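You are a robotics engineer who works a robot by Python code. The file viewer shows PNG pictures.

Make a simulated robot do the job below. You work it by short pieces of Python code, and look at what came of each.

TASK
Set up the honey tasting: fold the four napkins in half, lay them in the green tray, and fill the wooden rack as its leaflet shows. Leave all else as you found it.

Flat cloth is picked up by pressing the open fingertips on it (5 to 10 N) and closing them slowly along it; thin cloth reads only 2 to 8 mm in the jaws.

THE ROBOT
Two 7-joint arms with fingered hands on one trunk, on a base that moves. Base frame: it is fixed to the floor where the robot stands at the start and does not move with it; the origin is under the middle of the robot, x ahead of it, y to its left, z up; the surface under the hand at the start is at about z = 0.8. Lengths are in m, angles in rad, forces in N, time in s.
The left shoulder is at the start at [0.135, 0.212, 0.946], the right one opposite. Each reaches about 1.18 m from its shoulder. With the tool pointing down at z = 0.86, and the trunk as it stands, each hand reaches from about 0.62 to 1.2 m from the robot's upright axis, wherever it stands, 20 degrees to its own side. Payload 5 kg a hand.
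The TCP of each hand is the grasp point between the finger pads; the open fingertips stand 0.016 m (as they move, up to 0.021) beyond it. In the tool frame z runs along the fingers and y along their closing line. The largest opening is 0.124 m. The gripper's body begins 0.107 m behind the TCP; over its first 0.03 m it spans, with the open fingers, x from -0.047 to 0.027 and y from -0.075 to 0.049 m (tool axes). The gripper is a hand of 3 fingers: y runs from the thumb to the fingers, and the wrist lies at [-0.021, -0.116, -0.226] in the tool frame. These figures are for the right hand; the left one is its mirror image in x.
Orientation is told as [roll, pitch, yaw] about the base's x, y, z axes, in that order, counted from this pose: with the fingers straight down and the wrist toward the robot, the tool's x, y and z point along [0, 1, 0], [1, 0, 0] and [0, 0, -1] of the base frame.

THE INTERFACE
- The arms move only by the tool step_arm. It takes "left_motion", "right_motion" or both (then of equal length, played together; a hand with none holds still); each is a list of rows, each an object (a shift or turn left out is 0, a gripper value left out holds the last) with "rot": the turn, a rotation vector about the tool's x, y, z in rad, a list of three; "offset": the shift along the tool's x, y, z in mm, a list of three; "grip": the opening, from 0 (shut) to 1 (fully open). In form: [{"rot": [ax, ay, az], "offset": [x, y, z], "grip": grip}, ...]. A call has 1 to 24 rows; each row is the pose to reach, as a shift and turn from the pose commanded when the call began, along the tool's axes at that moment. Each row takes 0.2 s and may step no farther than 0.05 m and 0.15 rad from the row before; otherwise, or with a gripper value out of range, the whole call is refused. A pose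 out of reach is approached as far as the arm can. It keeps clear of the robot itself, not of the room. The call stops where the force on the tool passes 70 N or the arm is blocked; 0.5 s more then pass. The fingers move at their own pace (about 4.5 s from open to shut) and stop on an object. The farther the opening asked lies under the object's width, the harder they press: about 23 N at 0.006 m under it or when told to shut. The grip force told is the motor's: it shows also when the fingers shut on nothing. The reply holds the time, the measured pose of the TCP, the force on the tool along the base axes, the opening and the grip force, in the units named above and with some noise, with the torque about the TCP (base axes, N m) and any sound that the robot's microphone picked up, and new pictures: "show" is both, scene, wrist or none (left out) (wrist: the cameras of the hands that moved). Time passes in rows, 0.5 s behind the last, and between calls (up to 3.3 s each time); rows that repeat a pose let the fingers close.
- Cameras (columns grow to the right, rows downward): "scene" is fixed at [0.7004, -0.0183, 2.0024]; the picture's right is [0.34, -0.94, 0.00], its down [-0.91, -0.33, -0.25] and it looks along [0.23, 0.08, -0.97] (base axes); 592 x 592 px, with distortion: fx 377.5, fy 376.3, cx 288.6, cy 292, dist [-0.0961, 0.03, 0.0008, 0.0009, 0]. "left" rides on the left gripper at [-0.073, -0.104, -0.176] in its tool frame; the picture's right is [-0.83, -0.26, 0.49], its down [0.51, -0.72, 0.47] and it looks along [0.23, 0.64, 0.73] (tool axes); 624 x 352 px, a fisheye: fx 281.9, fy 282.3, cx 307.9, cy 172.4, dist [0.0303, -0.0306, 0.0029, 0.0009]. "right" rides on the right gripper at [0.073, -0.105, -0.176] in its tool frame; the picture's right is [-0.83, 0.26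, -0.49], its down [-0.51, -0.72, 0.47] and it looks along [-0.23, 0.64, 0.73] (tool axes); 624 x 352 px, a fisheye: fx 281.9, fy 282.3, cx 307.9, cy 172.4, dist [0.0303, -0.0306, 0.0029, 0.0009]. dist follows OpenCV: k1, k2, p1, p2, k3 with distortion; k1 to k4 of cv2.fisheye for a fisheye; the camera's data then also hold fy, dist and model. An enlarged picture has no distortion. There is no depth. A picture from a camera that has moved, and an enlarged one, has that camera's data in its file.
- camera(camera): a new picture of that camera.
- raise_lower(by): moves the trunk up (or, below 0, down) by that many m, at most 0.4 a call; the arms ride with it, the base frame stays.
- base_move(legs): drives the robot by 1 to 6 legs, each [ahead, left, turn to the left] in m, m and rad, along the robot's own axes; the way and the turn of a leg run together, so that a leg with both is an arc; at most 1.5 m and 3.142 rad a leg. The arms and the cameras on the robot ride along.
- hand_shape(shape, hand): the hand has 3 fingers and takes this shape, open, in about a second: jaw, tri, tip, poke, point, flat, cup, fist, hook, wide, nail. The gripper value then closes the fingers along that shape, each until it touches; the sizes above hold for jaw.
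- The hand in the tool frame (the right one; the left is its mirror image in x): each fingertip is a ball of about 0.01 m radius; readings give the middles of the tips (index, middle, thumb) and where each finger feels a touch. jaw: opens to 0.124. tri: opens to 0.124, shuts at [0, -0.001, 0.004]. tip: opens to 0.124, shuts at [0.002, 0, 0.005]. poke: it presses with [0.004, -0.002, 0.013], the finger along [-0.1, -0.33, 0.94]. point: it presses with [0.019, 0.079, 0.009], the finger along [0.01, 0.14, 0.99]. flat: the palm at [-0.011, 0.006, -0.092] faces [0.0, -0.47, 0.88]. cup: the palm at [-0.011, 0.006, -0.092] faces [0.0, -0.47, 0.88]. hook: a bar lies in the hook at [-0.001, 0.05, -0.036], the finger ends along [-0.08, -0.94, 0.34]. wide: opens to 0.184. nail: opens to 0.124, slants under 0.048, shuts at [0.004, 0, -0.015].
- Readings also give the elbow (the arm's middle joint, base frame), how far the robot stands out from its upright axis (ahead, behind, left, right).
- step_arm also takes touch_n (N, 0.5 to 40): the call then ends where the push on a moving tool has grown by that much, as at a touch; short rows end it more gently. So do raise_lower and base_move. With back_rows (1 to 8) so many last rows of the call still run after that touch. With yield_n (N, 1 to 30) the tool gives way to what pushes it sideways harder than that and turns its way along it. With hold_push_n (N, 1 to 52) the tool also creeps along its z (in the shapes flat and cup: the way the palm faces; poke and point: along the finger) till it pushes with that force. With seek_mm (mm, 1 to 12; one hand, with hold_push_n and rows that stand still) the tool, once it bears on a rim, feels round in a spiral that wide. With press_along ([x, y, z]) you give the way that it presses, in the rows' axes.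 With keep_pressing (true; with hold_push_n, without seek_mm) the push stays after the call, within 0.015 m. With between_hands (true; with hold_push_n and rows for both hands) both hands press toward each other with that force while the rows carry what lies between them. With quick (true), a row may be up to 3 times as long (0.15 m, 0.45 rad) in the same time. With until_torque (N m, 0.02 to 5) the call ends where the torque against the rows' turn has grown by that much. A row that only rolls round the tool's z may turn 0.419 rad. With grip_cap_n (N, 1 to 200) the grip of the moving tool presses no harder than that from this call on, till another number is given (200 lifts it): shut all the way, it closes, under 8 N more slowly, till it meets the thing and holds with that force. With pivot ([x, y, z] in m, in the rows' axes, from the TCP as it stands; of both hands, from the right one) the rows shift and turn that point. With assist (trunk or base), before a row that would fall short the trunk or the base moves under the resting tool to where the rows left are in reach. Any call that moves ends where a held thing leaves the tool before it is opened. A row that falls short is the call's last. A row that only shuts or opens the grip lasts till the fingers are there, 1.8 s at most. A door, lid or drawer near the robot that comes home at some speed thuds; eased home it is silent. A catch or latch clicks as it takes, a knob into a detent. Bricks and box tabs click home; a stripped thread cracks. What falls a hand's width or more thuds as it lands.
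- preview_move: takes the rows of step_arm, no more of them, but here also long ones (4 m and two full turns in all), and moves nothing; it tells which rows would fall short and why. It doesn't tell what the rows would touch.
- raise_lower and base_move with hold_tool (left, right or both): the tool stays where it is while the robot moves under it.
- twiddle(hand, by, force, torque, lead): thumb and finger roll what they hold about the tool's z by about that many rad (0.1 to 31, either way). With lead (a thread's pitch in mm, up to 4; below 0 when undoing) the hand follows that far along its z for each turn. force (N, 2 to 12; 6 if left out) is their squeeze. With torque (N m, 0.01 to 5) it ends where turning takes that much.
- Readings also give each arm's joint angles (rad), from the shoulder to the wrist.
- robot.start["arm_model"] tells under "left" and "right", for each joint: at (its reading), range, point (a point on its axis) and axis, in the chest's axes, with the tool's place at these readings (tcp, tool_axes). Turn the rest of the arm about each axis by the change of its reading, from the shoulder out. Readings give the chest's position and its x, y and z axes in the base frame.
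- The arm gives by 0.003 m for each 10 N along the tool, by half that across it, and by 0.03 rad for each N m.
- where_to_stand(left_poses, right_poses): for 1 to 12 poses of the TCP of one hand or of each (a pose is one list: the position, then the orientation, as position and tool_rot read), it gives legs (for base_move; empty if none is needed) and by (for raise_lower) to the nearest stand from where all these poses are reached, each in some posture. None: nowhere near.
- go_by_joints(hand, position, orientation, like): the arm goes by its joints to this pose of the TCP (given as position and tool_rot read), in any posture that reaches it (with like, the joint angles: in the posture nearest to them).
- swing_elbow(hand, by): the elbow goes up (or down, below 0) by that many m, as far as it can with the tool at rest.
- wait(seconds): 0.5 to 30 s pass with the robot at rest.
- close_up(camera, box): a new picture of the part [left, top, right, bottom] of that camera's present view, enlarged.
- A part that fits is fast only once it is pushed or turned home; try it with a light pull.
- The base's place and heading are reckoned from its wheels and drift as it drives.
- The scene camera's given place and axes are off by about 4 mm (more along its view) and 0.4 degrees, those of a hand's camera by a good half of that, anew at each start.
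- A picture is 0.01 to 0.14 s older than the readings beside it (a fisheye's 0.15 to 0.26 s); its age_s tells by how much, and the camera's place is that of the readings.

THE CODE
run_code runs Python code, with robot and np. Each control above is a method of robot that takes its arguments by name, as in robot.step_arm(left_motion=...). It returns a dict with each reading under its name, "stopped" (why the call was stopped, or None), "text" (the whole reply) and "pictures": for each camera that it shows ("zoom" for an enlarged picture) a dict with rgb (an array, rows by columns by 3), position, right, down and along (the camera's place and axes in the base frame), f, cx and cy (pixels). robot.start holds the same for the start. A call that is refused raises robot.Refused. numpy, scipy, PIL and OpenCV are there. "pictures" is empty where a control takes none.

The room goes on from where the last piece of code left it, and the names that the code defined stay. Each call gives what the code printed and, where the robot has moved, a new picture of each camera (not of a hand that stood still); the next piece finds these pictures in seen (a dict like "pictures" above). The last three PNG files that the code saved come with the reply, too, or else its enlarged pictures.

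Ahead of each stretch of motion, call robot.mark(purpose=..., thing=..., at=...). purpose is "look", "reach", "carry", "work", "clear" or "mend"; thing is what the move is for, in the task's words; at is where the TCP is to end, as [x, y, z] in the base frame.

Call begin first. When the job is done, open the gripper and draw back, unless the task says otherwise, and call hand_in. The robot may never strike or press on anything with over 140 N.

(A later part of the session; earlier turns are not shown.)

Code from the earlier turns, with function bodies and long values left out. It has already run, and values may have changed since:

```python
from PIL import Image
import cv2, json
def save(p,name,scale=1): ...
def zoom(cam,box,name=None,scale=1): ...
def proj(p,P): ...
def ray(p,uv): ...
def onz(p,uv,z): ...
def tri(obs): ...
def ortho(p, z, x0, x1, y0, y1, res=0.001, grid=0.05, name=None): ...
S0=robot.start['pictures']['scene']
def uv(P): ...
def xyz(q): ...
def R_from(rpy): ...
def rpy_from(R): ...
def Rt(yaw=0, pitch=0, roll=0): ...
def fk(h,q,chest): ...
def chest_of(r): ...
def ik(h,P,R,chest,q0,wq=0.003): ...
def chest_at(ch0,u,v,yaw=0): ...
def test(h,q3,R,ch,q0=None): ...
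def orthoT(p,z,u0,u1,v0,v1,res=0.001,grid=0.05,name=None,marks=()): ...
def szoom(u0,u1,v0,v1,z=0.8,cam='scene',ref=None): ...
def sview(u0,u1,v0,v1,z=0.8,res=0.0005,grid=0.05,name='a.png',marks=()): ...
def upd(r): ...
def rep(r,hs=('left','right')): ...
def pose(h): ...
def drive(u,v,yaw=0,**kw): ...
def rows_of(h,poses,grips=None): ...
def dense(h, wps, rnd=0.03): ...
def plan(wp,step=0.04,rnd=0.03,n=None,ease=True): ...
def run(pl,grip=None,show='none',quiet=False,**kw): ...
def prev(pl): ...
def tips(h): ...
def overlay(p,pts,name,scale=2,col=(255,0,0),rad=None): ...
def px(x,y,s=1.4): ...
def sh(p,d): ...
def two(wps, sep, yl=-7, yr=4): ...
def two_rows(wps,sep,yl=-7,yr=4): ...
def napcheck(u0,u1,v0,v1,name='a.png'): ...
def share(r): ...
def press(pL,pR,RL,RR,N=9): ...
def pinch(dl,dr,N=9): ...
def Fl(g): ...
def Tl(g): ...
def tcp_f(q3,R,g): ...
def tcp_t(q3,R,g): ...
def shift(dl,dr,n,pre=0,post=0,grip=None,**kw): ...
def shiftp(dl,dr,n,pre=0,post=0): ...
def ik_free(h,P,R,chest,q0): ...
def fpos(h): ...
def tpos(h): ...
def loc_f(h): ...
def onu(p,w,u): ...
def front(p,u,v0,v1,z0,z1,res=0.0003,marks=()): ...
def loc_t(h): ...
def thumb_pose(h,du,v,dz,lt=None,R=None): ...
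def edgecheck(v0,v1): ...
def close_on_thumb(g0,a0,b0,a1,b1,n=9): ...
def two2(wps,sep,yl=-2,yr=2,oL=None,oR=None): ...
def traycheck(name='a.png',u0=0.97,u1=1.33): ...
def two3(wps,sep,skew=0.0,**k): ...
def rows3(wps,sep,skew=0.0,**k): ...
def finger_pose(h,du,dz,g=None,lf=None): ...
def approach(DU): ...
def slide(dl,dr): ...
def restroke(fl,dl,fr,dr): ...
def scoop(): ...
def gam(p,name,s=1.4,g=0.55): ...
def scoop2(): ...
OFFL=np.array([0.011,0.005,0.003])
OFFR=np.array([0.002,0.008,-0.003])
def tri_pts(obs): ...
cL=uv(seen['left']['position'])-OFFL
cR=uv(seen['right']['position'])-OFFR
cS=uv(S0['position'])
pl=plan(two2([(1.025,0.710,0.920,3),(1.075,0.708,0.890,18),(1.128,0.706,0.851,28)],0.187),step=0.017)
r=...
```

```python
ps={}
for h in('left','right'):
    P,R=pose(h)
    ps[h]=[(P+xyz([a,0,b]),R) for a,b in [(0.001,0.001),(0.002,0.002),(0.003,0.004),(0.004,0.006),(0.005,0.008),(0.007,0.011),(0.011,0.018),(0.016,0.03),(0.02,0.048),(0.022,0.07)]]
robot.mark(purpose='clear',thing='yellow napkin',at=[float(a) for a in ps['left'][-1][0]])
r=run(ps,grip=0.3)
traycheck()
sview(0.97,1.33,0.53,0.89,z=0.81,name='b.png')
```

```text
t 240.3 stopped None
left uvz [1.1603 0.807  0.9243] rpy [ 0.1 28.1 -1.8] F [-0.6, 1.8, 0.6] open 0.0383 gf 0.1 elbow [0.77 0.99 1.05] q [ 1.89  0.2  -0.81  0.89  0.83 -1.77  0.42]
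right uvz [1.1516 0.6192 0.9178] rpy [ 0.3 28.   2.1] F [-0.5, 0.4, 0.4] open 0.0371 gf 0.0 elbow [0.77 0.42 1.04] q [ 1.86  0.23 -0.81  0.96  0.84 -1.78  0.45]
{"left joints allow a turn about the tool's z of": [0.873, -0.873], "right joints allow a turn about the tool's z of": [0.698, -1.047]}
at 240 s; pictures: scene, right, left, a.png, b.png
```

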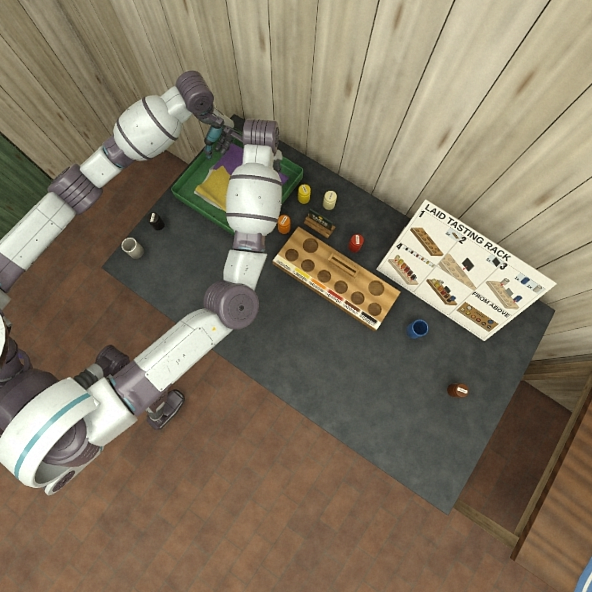

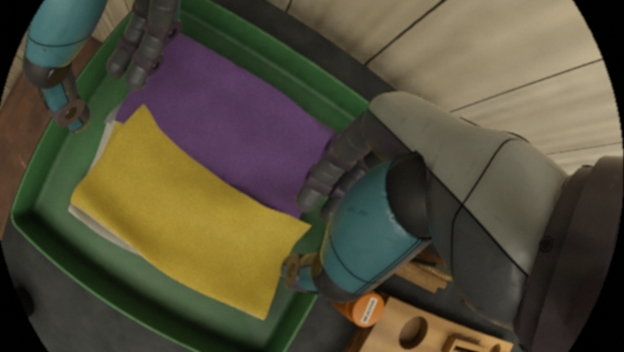

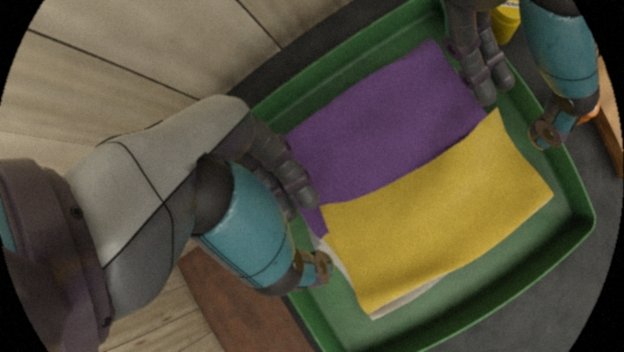

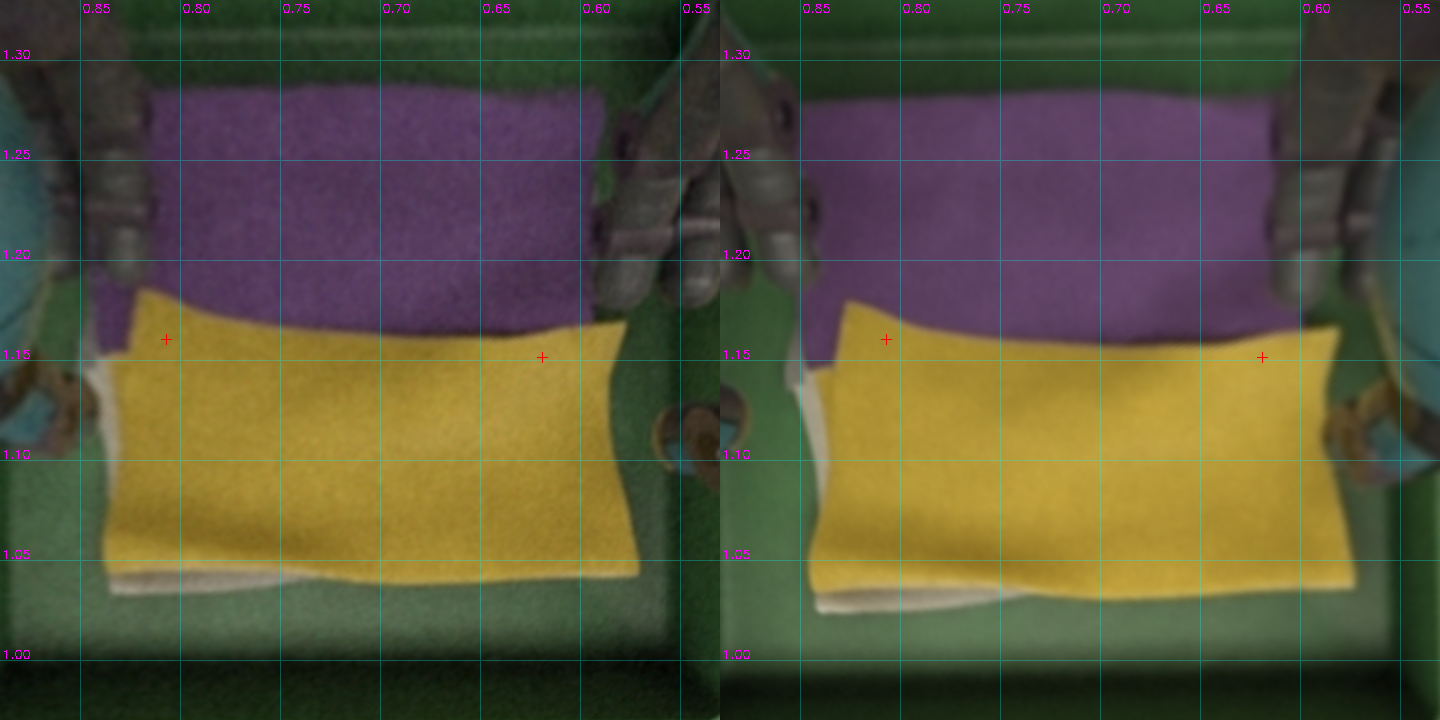

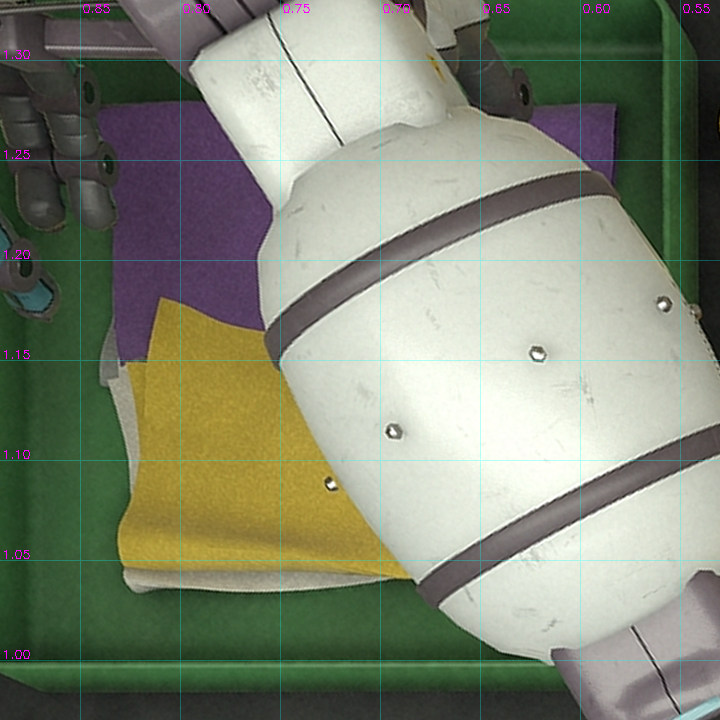

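```python
P,R=pose('left'); f0=fpos('left'); print(f0,tpos('left'),uv(tips('left')))
oL=np.array([0.006,0.009,0.003])
d=P-xyz(f0)
tgt=np.array([1.108,0.797,0])+oL
robot.mark(purpose='mend',thing='yellow napkin',at=[float(a) for a in xyz([tgt[0],tgt[1],0.825])+d])
pl=plan({'left':[(uv(xyz([tgt[0]+0.008,tgt[1],0.872])+d),R),(uv(xyz([tgt[0],tgt[1],0.842])+d),R)]},step=0.025,rnd=0.015)
r=run(pl); print(fpos('left'))
P,R=pose('left')
r=run({'left':[(P+xyz([0,0,-0.003*(i+1)]),R) for i in range(9)]},touch_n=1.5); print(fpos('left'),tpos('left'))
traycheck()
sview(0.97,1.33,0.53,0.89,z=0.81,name='b.png')
```

```text
[1.1835 0.81   0.9062] [1.132  0.8084 0.9353] [[1.1832 0.798  0.9063]
 [1.1837 0.822  0.9061]
 [1.132  0.8084 0.9353]]
t 241.8 stopped None
left uvz [1.091  0.8028 0.8598] rpy [ 0.  28.2 -1.8] F [0.1, 2.2, 0.8] open 0.0383 gf 0.0 elbow [0.74 1.04 0.97] q [ 1.7   0.3  -0.79  1.23  0.82 -1.82  0.56]
{"left joints allow a turn about the tool's z of": [1.571, -0.873]}
[1.1141 0.8058 0.8417]
t 244.2 stopped stopped in row 9 (left hand): the force on the tool changed by as much as was asked; the commanded pose now lies on the row's line, as far along as the tool got
left uvz [1.0917 0.8032 0.837 ] rpy [ 0.  28.1 -1.8] F [-0.2, 1.9, 1.8] open 0.0383 gf 0.1 elbow [0.73 1.04 0.96] q [ 1.67  0.3  -0.79  1.23  0.81 -1.79  0.55]
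{"left joints allow a turn about the tool's z of": [1.571, -1.396], 'stopped in row 9 (left hand)': "the force on the tool changed by as much as was asked; the commanded pose now lies on the row's line, as far along as the tool got"}
[1.1145 0.806  0.819 ] [1.0634 0.8046 0.848 ]
at 244 s; pictures: scene, left, a.png, b.png
```

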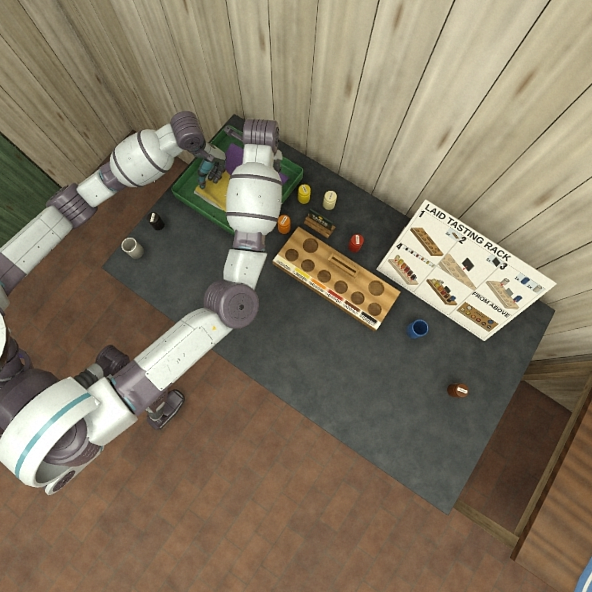

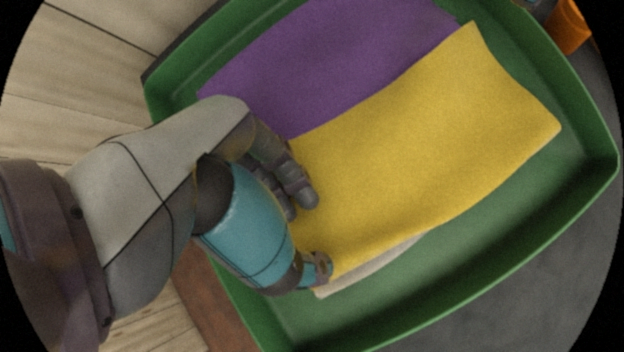

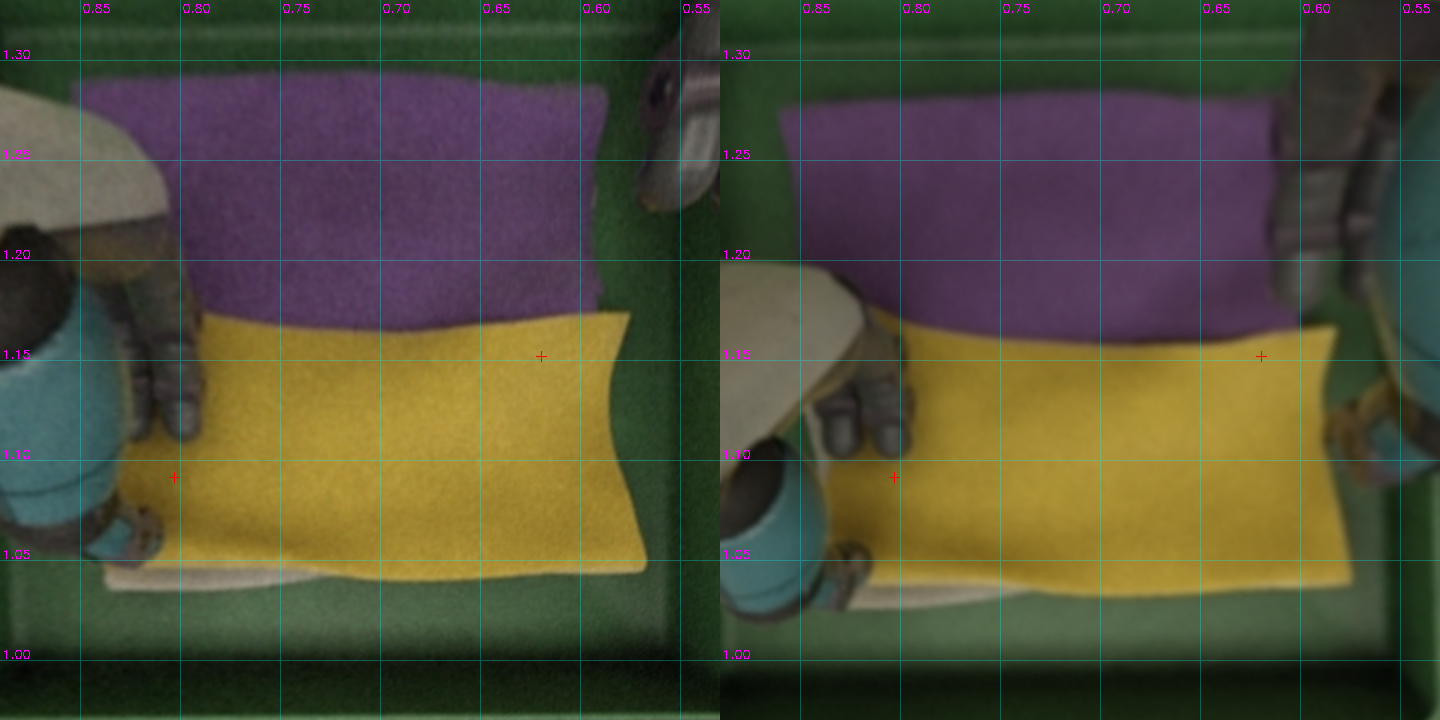

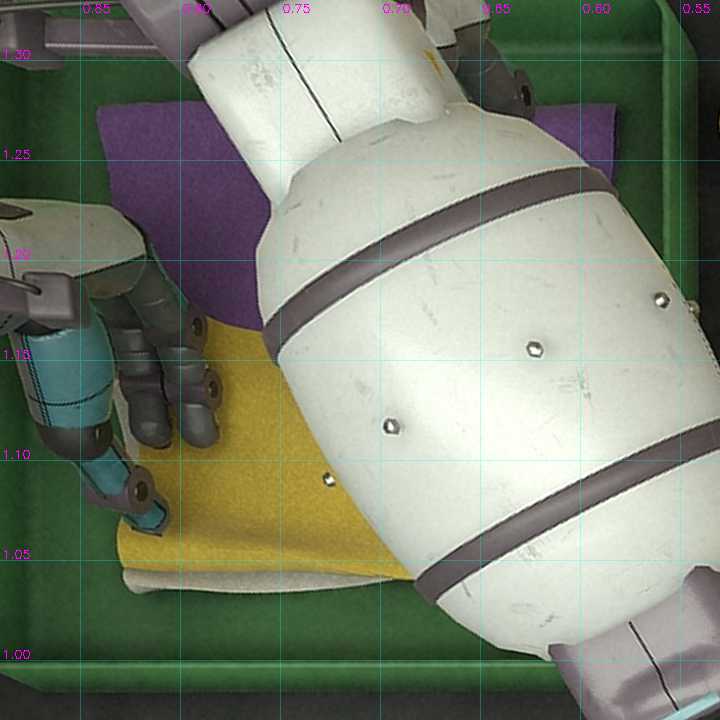

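```python
P,R=pose('left')
ds=[[-0.024*t,0.005*t,0.0] for t in (np.arange(6)+1)/6]+[[-0.024,0.005,0.005],[-0.022,0.005,0.02],[-0.018,0.005,0.045],[-0.014,0.005,0.075]]
robot.mark(purpose='mend',thing='yellow napkin',at=[float(a) for a in P+xyz(ds[-1])])
r=run({'left':[(P+xyz(d),R) for d in ds]})
traycheck()
sview(0.97,1.33,0.53,0.89,z=0.81,name='b.png')
```

```text
t 246.7 stopped None
left uvz [1.0774 0.8088 0.912 ] rpy [ 0.1 28.2 -1.9] F [0.1, 1.9, 1.0] open 0.0386 gf 0.0 elbow [0.74 1.07 1.  ] q [ 1.78  0.36 -0.85  1.29  0.94 -1.86  0.62]
{"left joints allow a turn about the tool's z of": [1.745, -0.698]}
at 247 s; pictures: scene, left, a.png, b.png
```

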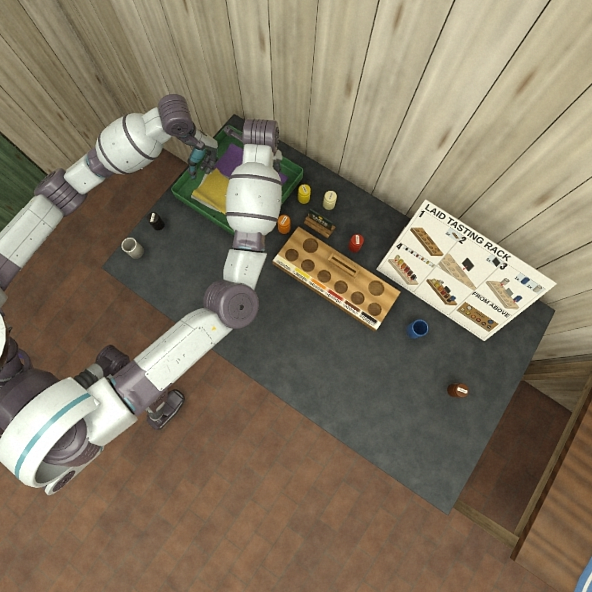

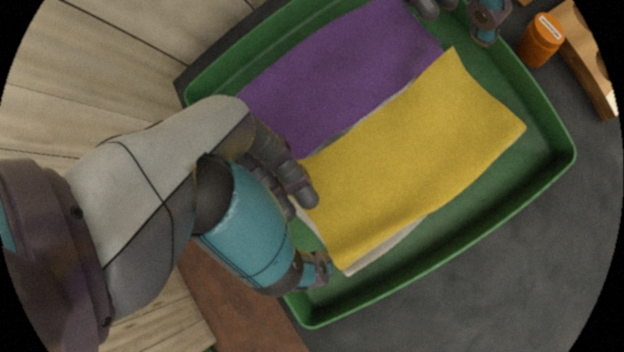

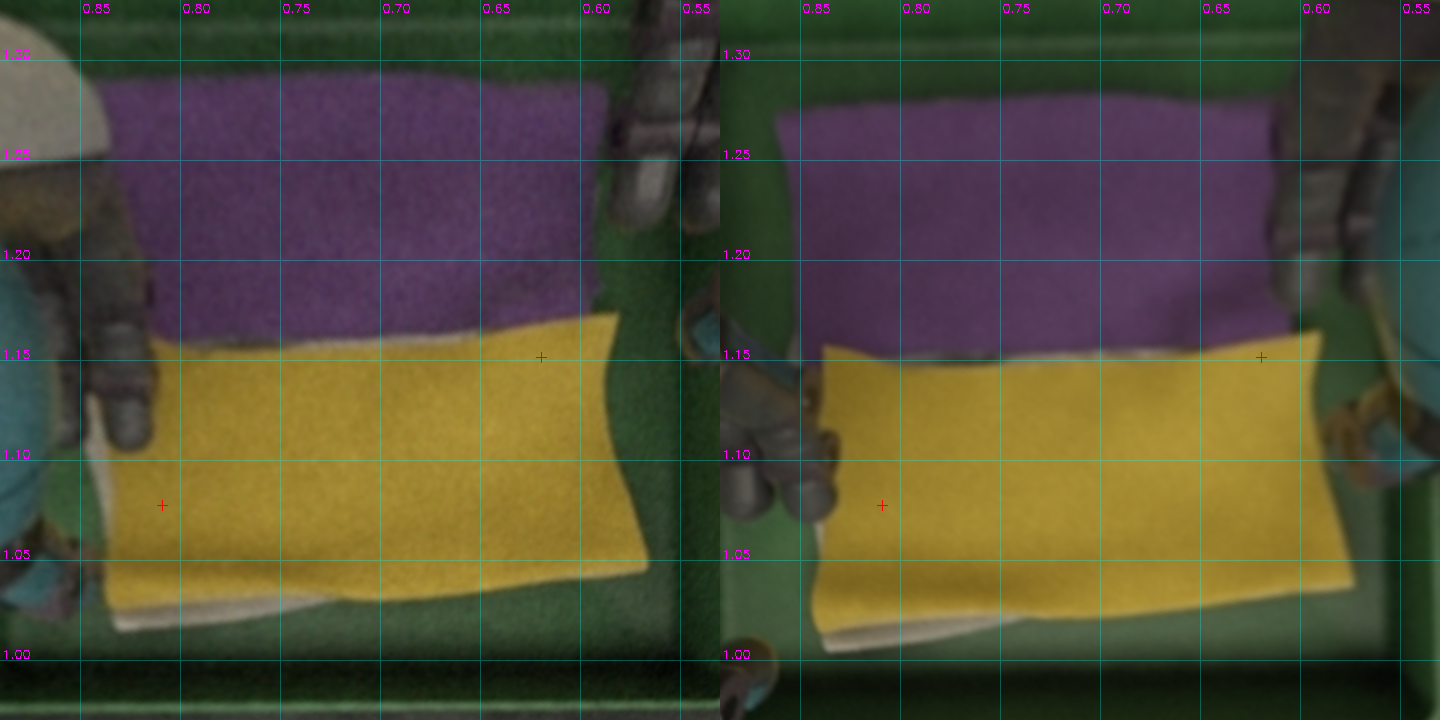

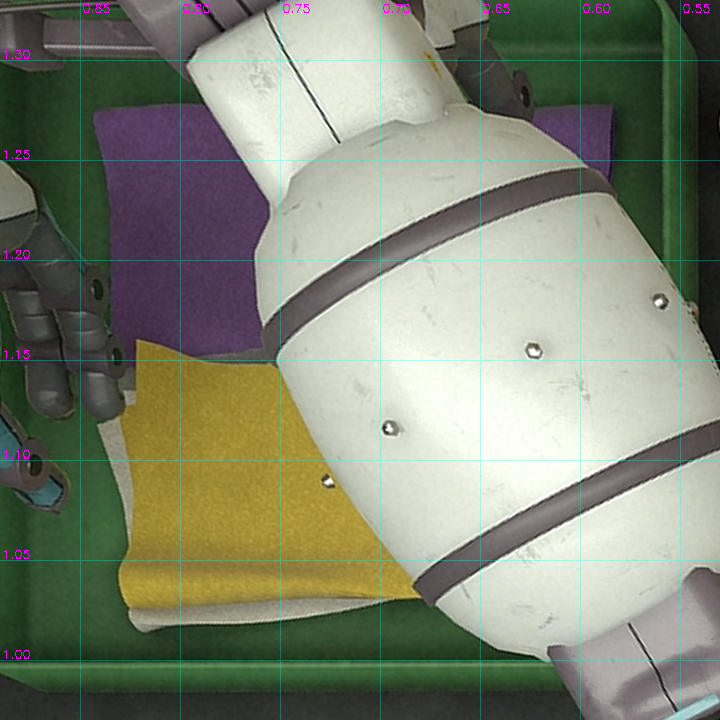

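```python
pA=zoom('scene',[268,175,366,273],'a.png')
pB=zoom('scene',[312,238,410,336],'b.png')
pC=zoom('scene',[372,195,560,345],'c.png')
print(pA['rgb'].shape,pA['f'])
```

```text
(592, 592, 3) 2236.1
at 247 s; pictures: a.png, b.png, c.png
```

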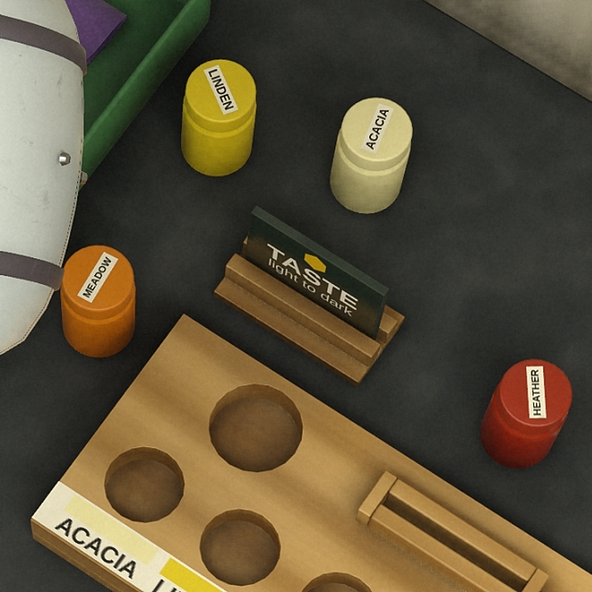

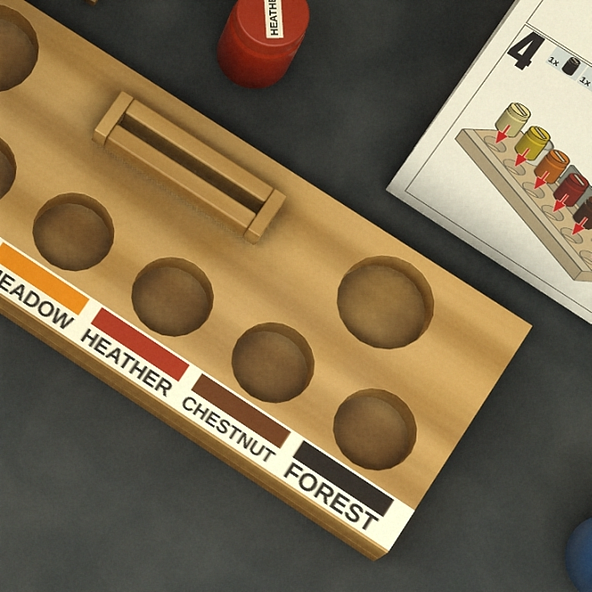

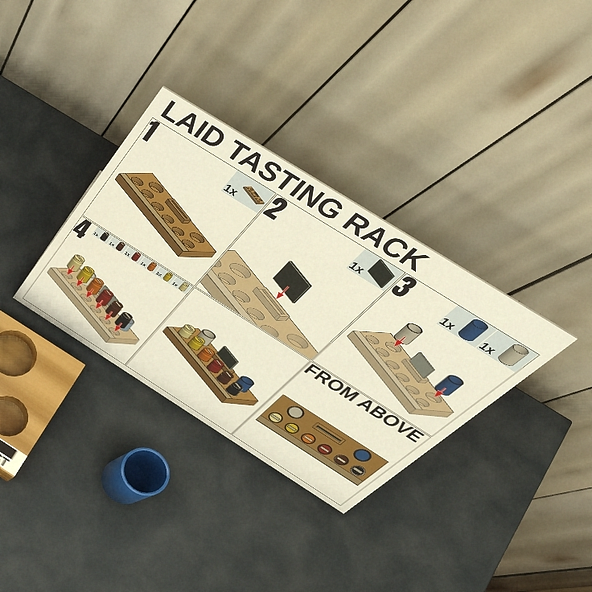

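```python
from scipy import ndimage, optimize
def circ(c,r,z,a0=0,a1=360,n=72):
    a=np.radians(np.linspace(a0,a1,n,endpoint=(a1-a0<360)))
    return np.stack([c[0]+r*np.cos(a),c[1]+r*np.sin(a),np.full(n,z)],-1)
def imgf(p,s=1.0):
    return ndimage.gaussian_filter(p['rgb'].astype(float)**0.7,(s,s,0))
def samp(I,w):
    return np.stack([ndimage.map_coordinates(I[...,k],[w[:,1],w[:,0]],order=1,mode='nearest') for k in range(3)],-1)
def edge_score(p,I,c,r,z,a0=0,a1=360,e=0.0006):
    a=samp(I,proj(p,xyz(circ(c,r-e,z,a0,a1)))); b=samp(I,proj(p,xyz(circ(c,r+e,z,a0,a1))))
    return np.mean(np.sqrt(np.linalg.norm(a-b,axis=1)))
def fit_circle(p,c,r,z,a0=0,a1=360,fix_r=False,rng=0.004,s=1.0,e=0.0006):
    I=imgf(p,s); best=[]
    for du in np.arange(-rng,rng+1e-6,0.001):
        for dv in np.arange(-rng,rng+1e-6,0.001):
            for dr in ([0] if fix_r else [-0.002,-0.001,0,0.001,0.002]):
                best.append((edge_score(p,I,(c[0]+du,c[1]+dv),r+dr,z,a0,a1,e),c[0]+du,c[1]+dv,r+dr))
    b=max(best); x0=np.array(b[1:])*1000
    f=lambda x:-edge_score(p,I,x[:2]/1000,r if fix_r else x[2]/1000,z,a0,a1,e)
    o=optimize.minimize(f,x0,method='Nelder-Mead',options={'initial_simplex':x0+np.r_[np.zeros((1,3)),np.eye(3)*0.5],'xatol':0.02})
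    x=o.x/1000
    if fix_r: x[2]=r
    return x,-o.fun
def drawpl(p,polys,name,scale=2,col=(255,0,0)):
    im=cv2.resize(p['rgb'],None,fx=scale,fy=scale,interpolation=cv2.INTER_CUBIC)
    for Q in polys:
        w=(proj(p,xyz(np.array(Q,float)))+0.5)*scale-0.5
        cv2.polylines(im,[np.round(w*16).astype(np.int32)],False,col,1,cv2.LINE_AA,4)
    if name: Image.fromarray(im).save(name)
    return im
for nm,pp in dict(linden=(220,91),acacia=(376,130),meadow=(98,279),heather=(536,393)).items():
    print(nm,[np.round(uv(onz(pA,pp,z)),4) for z in (0.86,0.87)])
```

```text
linden [array([[1.2438, 0.495 , 0.86  ]]), array([[1.2389, 0.4921, 0.87  ]])]
acacia [array([[1.2741, 0.4091, 0.86  ]]), array([[1.2689, 0.407 , 0.87  ]])]
meadow [array([[1.1097, 0.4852, 0.86  ]]), array([[1.1059, 0.4824, 0.87  ]])]
heather [array([[1.1916, 0.2501, 0.86  ]]), array([[1.1872, 0.2494, 0.87  ]])]
at 247 s; pictures: none, as the robot has not moved
```

```python
pD=zoom('scene',[108,180,206,278])
pE=zoom('scene',[392,310,490,408])
JAR={}
polys={'A':[],'D':[],'E':[],'B':[]}
PP={'A':pA,'B':pB,'D':pD,'E':pE}
for nm,k,c,r,zt in [('linden','A',(1.2438,0.495),0.02,0.86),('acacia','A',(1.2741,0.409),0.02,0.86),('meadow','A',(1.1097,0.4852),0.02,0.86),('heather','A',(1.1916,0.250),0.02,0.86),('chestnut','E',(0.966,-0.266),0.02,0.86),('forest','D',(0.869,0.854),0.02,0.86),('white','D',(0.749,0.854),0.026,0.865),('blue','E',(1.05,-0.075),0.026,0.865)]:
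    p=PP[k]
    xt,s=fit_circle(p,c,r,zt,rng=0.006)
    az=np.degrees(np.arctan2(cS[1]-c[1],cS[0]-c[0]))
    xb,s2=fit_circle(p,xt[:2],xt[2],0.80,az-80,az+80,rng=0.007)
    # height at which the top centre lies over the foot's centre
    dt=xt[:2]-cS[:2]; db=xb[:2]-cS[:2]
    kk=(db@dt)/(dt@dt); zz=cS[2]-(cS[2]-zt)*kk
    print(nm,'top',np.round(xt,4),'%.2f'%s,'foot',np.round(xb,4),'%.2f'%s2,'ztop %.4f'%zz)
    polys[k]+=[circ(xt,xt[2],zt),circ(xb,xb[2],0.80,az-80,az+80)]
    JAR[nm]=(xt,xb,zz)
drawpl(pA,polys['A'],'a.png');drawpl(pD,polys['D'],'b.png');drawpl(pE,polys['E'],'c.png');
```

```text
linden top [1.2441 0.4951 0.0199] 4.00 foot [1.2432 0.4946 0.0208] 3.44 ztop 0.8618
acacia top [1.2747 0.4092 0.0199] 4.32 foot [1.2739 0.4089 0.0209] 3.74 ztop 0.8615
meadow top [1.1101 0.4859 0.0198] 3.45 foot [1.1093 0.4857 0.0209] 2.79 ztop 0.8615
heather top [1.1917 0.2505 0.0198] 3.10 foot [1.1909 0.2505 0.021 ] 2.17 ztop 0.8616
chestnut top [ 0.9672 -0.2673  0.0195] 2.78 foot [ 0.9665 -0.2664  0.0208] 2.28 ztop 0.8625
forest top [0.8699 0.8552 0.0198] 2.39 foot [0.8695 0.8539 0.0208] 2.61 ztop 0.8622
white top [0.7496 0.8534 0.0251] 4.85 foot [0.7494 0.853  0.025 ] 2.07 ztop 0.8657
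blue top [ 1.0575 -0.0651  0.0234] 3.45 foot [ 1.0561 -0.0631  0.0248] 1.67 ztop 0.8707
at 247 s; pictures: a.png, b.png, c.png
```

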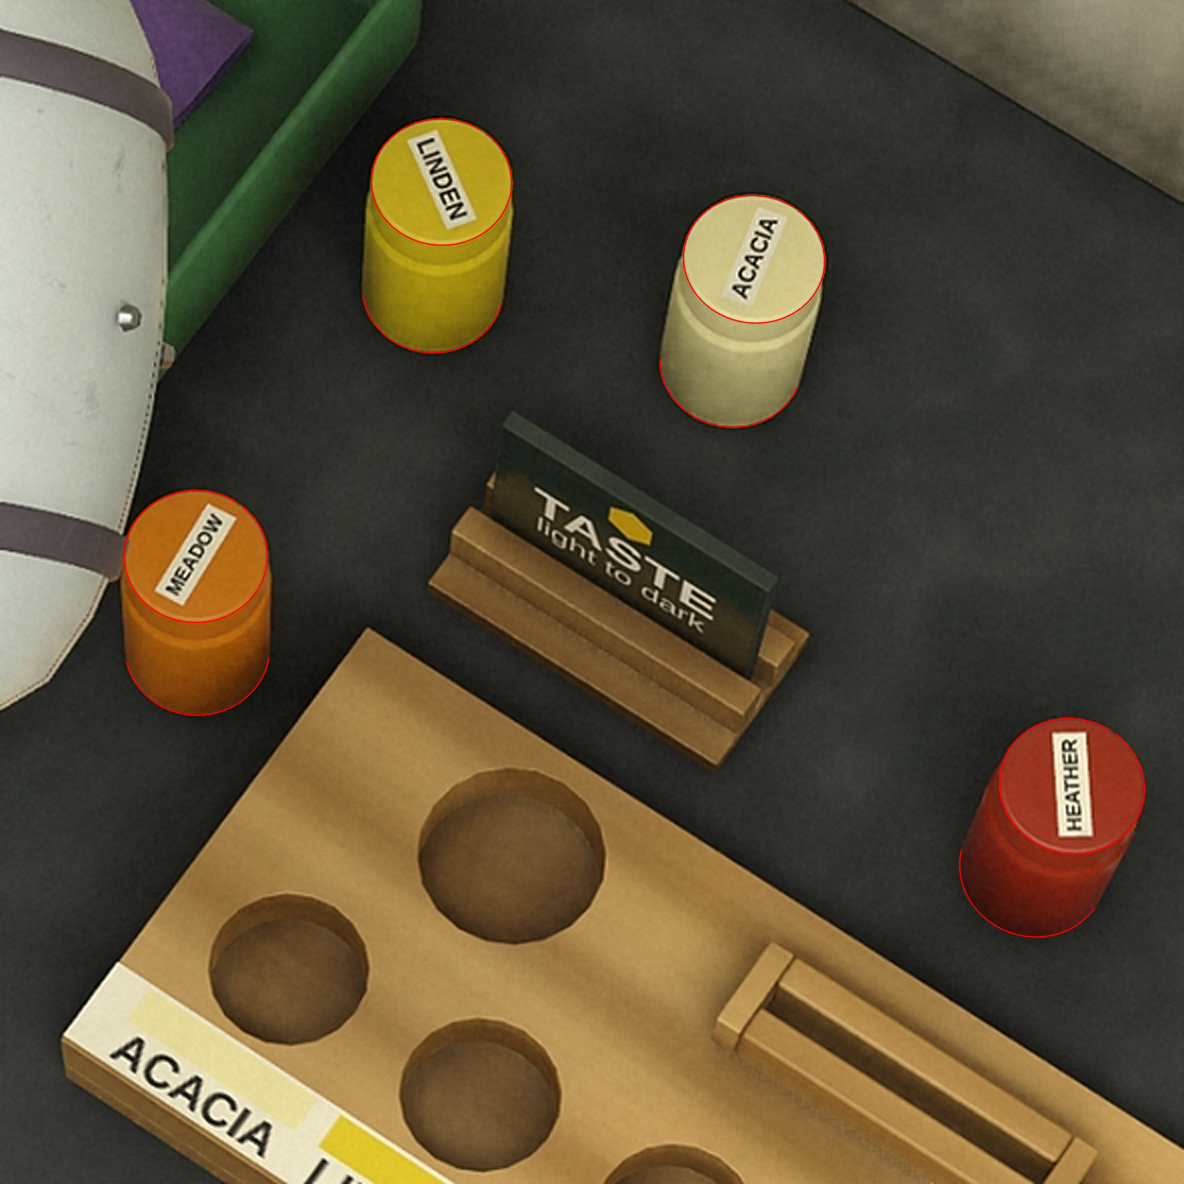

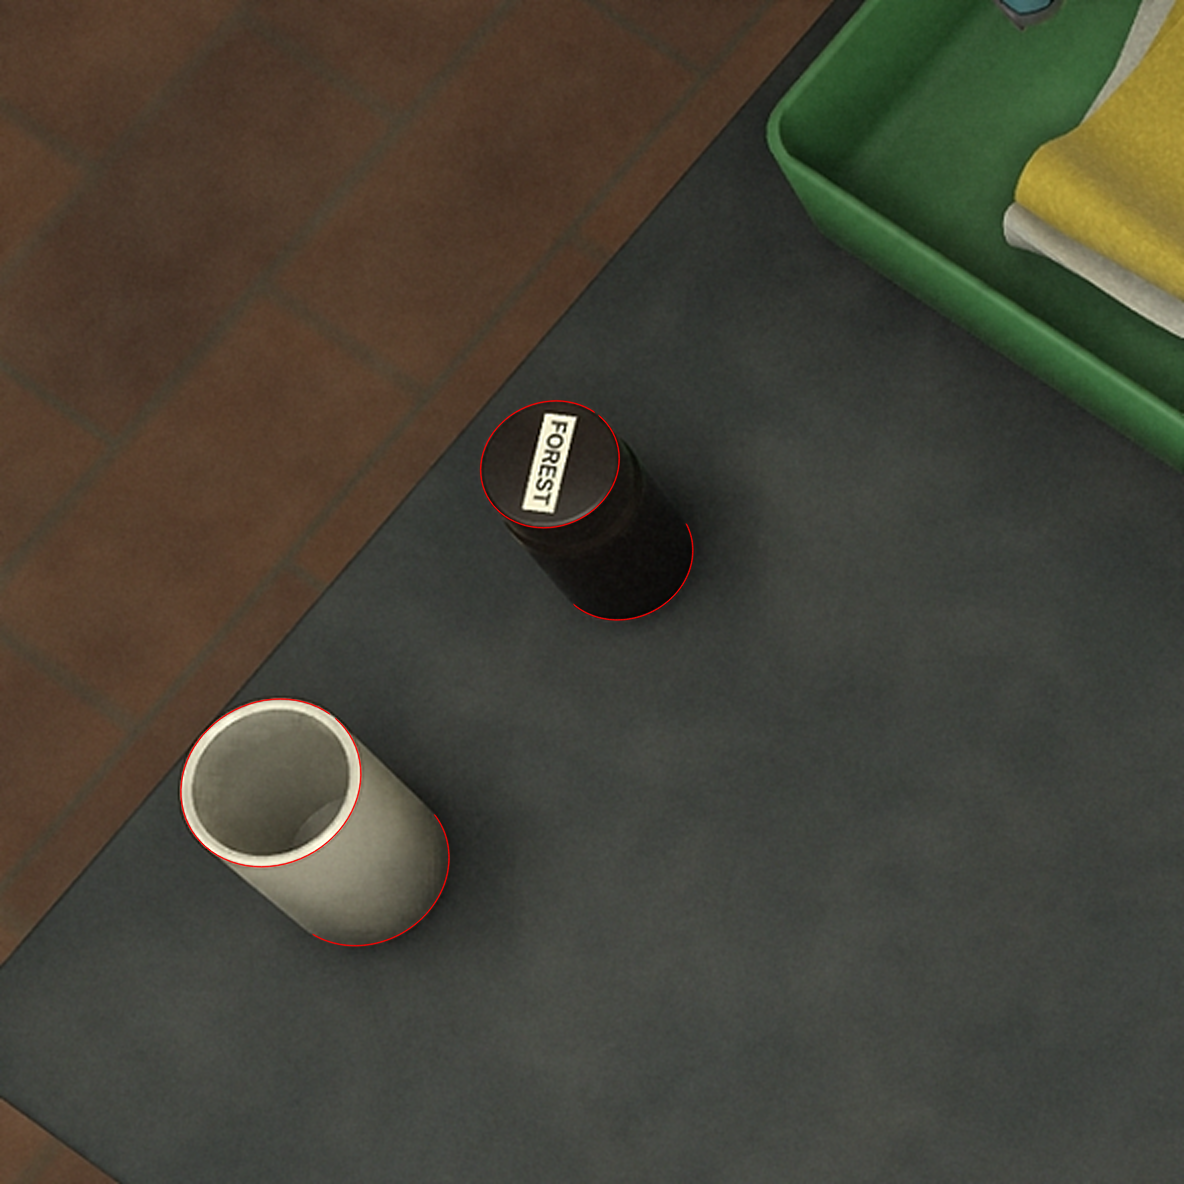

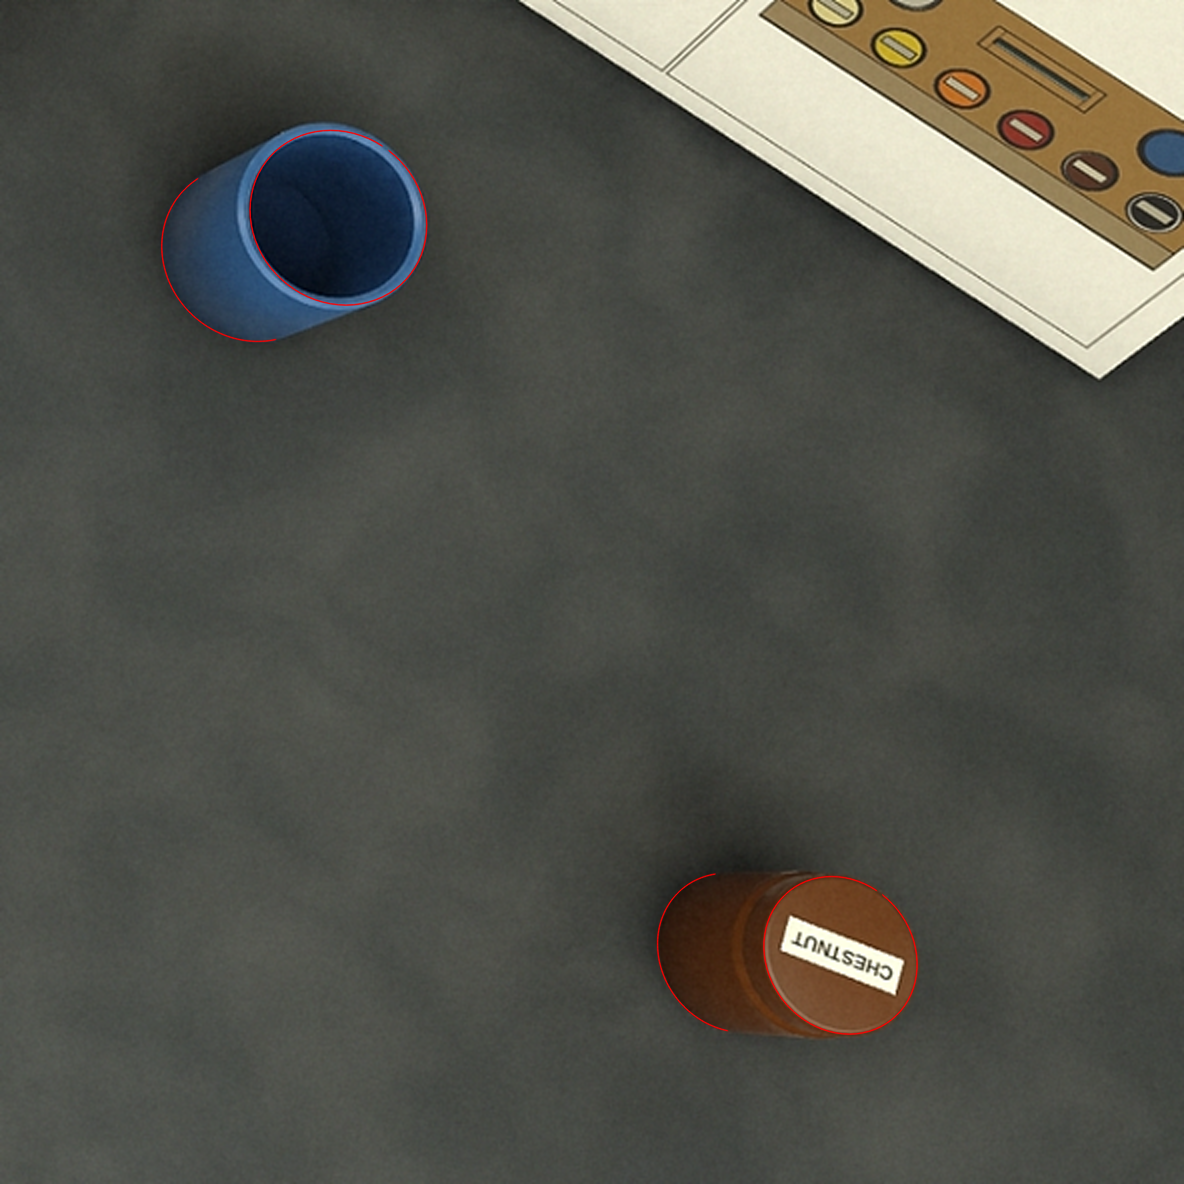

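```python
def height(p,top,bot,z0=0.8):
    B=uv(onz(p,bot,z0))[0]; T=uv(onz(p,top,z0))[0]; c=uv(p['position'])
    kk=((B-c)[:2]@(T-c)[:2])/((T-c)[:2]@(T-c)[:2]); return c[2]-(c[2]-z0)*kk, B
h2=lambda x,y:((x+0.5)/2-0.5,(y+0.5)/2-0.5)
print(height(pA,h2(63,1038),h2(66,1072)))
print(height(pB,(391,551),(378,561)))
pF=zoom('scene',[268,222,366,320]); pG=zoom('scene',[315,240,370,295]); pH=zoom('scene',[295,198,345,248])
save(pG,'a.png',2); save(pH,'b.png',2)
pI=zoom('scene',[265,240,315,290]); save(pI,'c.png',2)
```

```text
(np.float64(0.8292576332554846), array([0.9823, 0.4415, 0.8   ]))
(np.float64(0.8322405011238998), array([0.9842, 0.0395, 0.8   ]))
at 247 s; pictures: a.png, b.png, c.png
```

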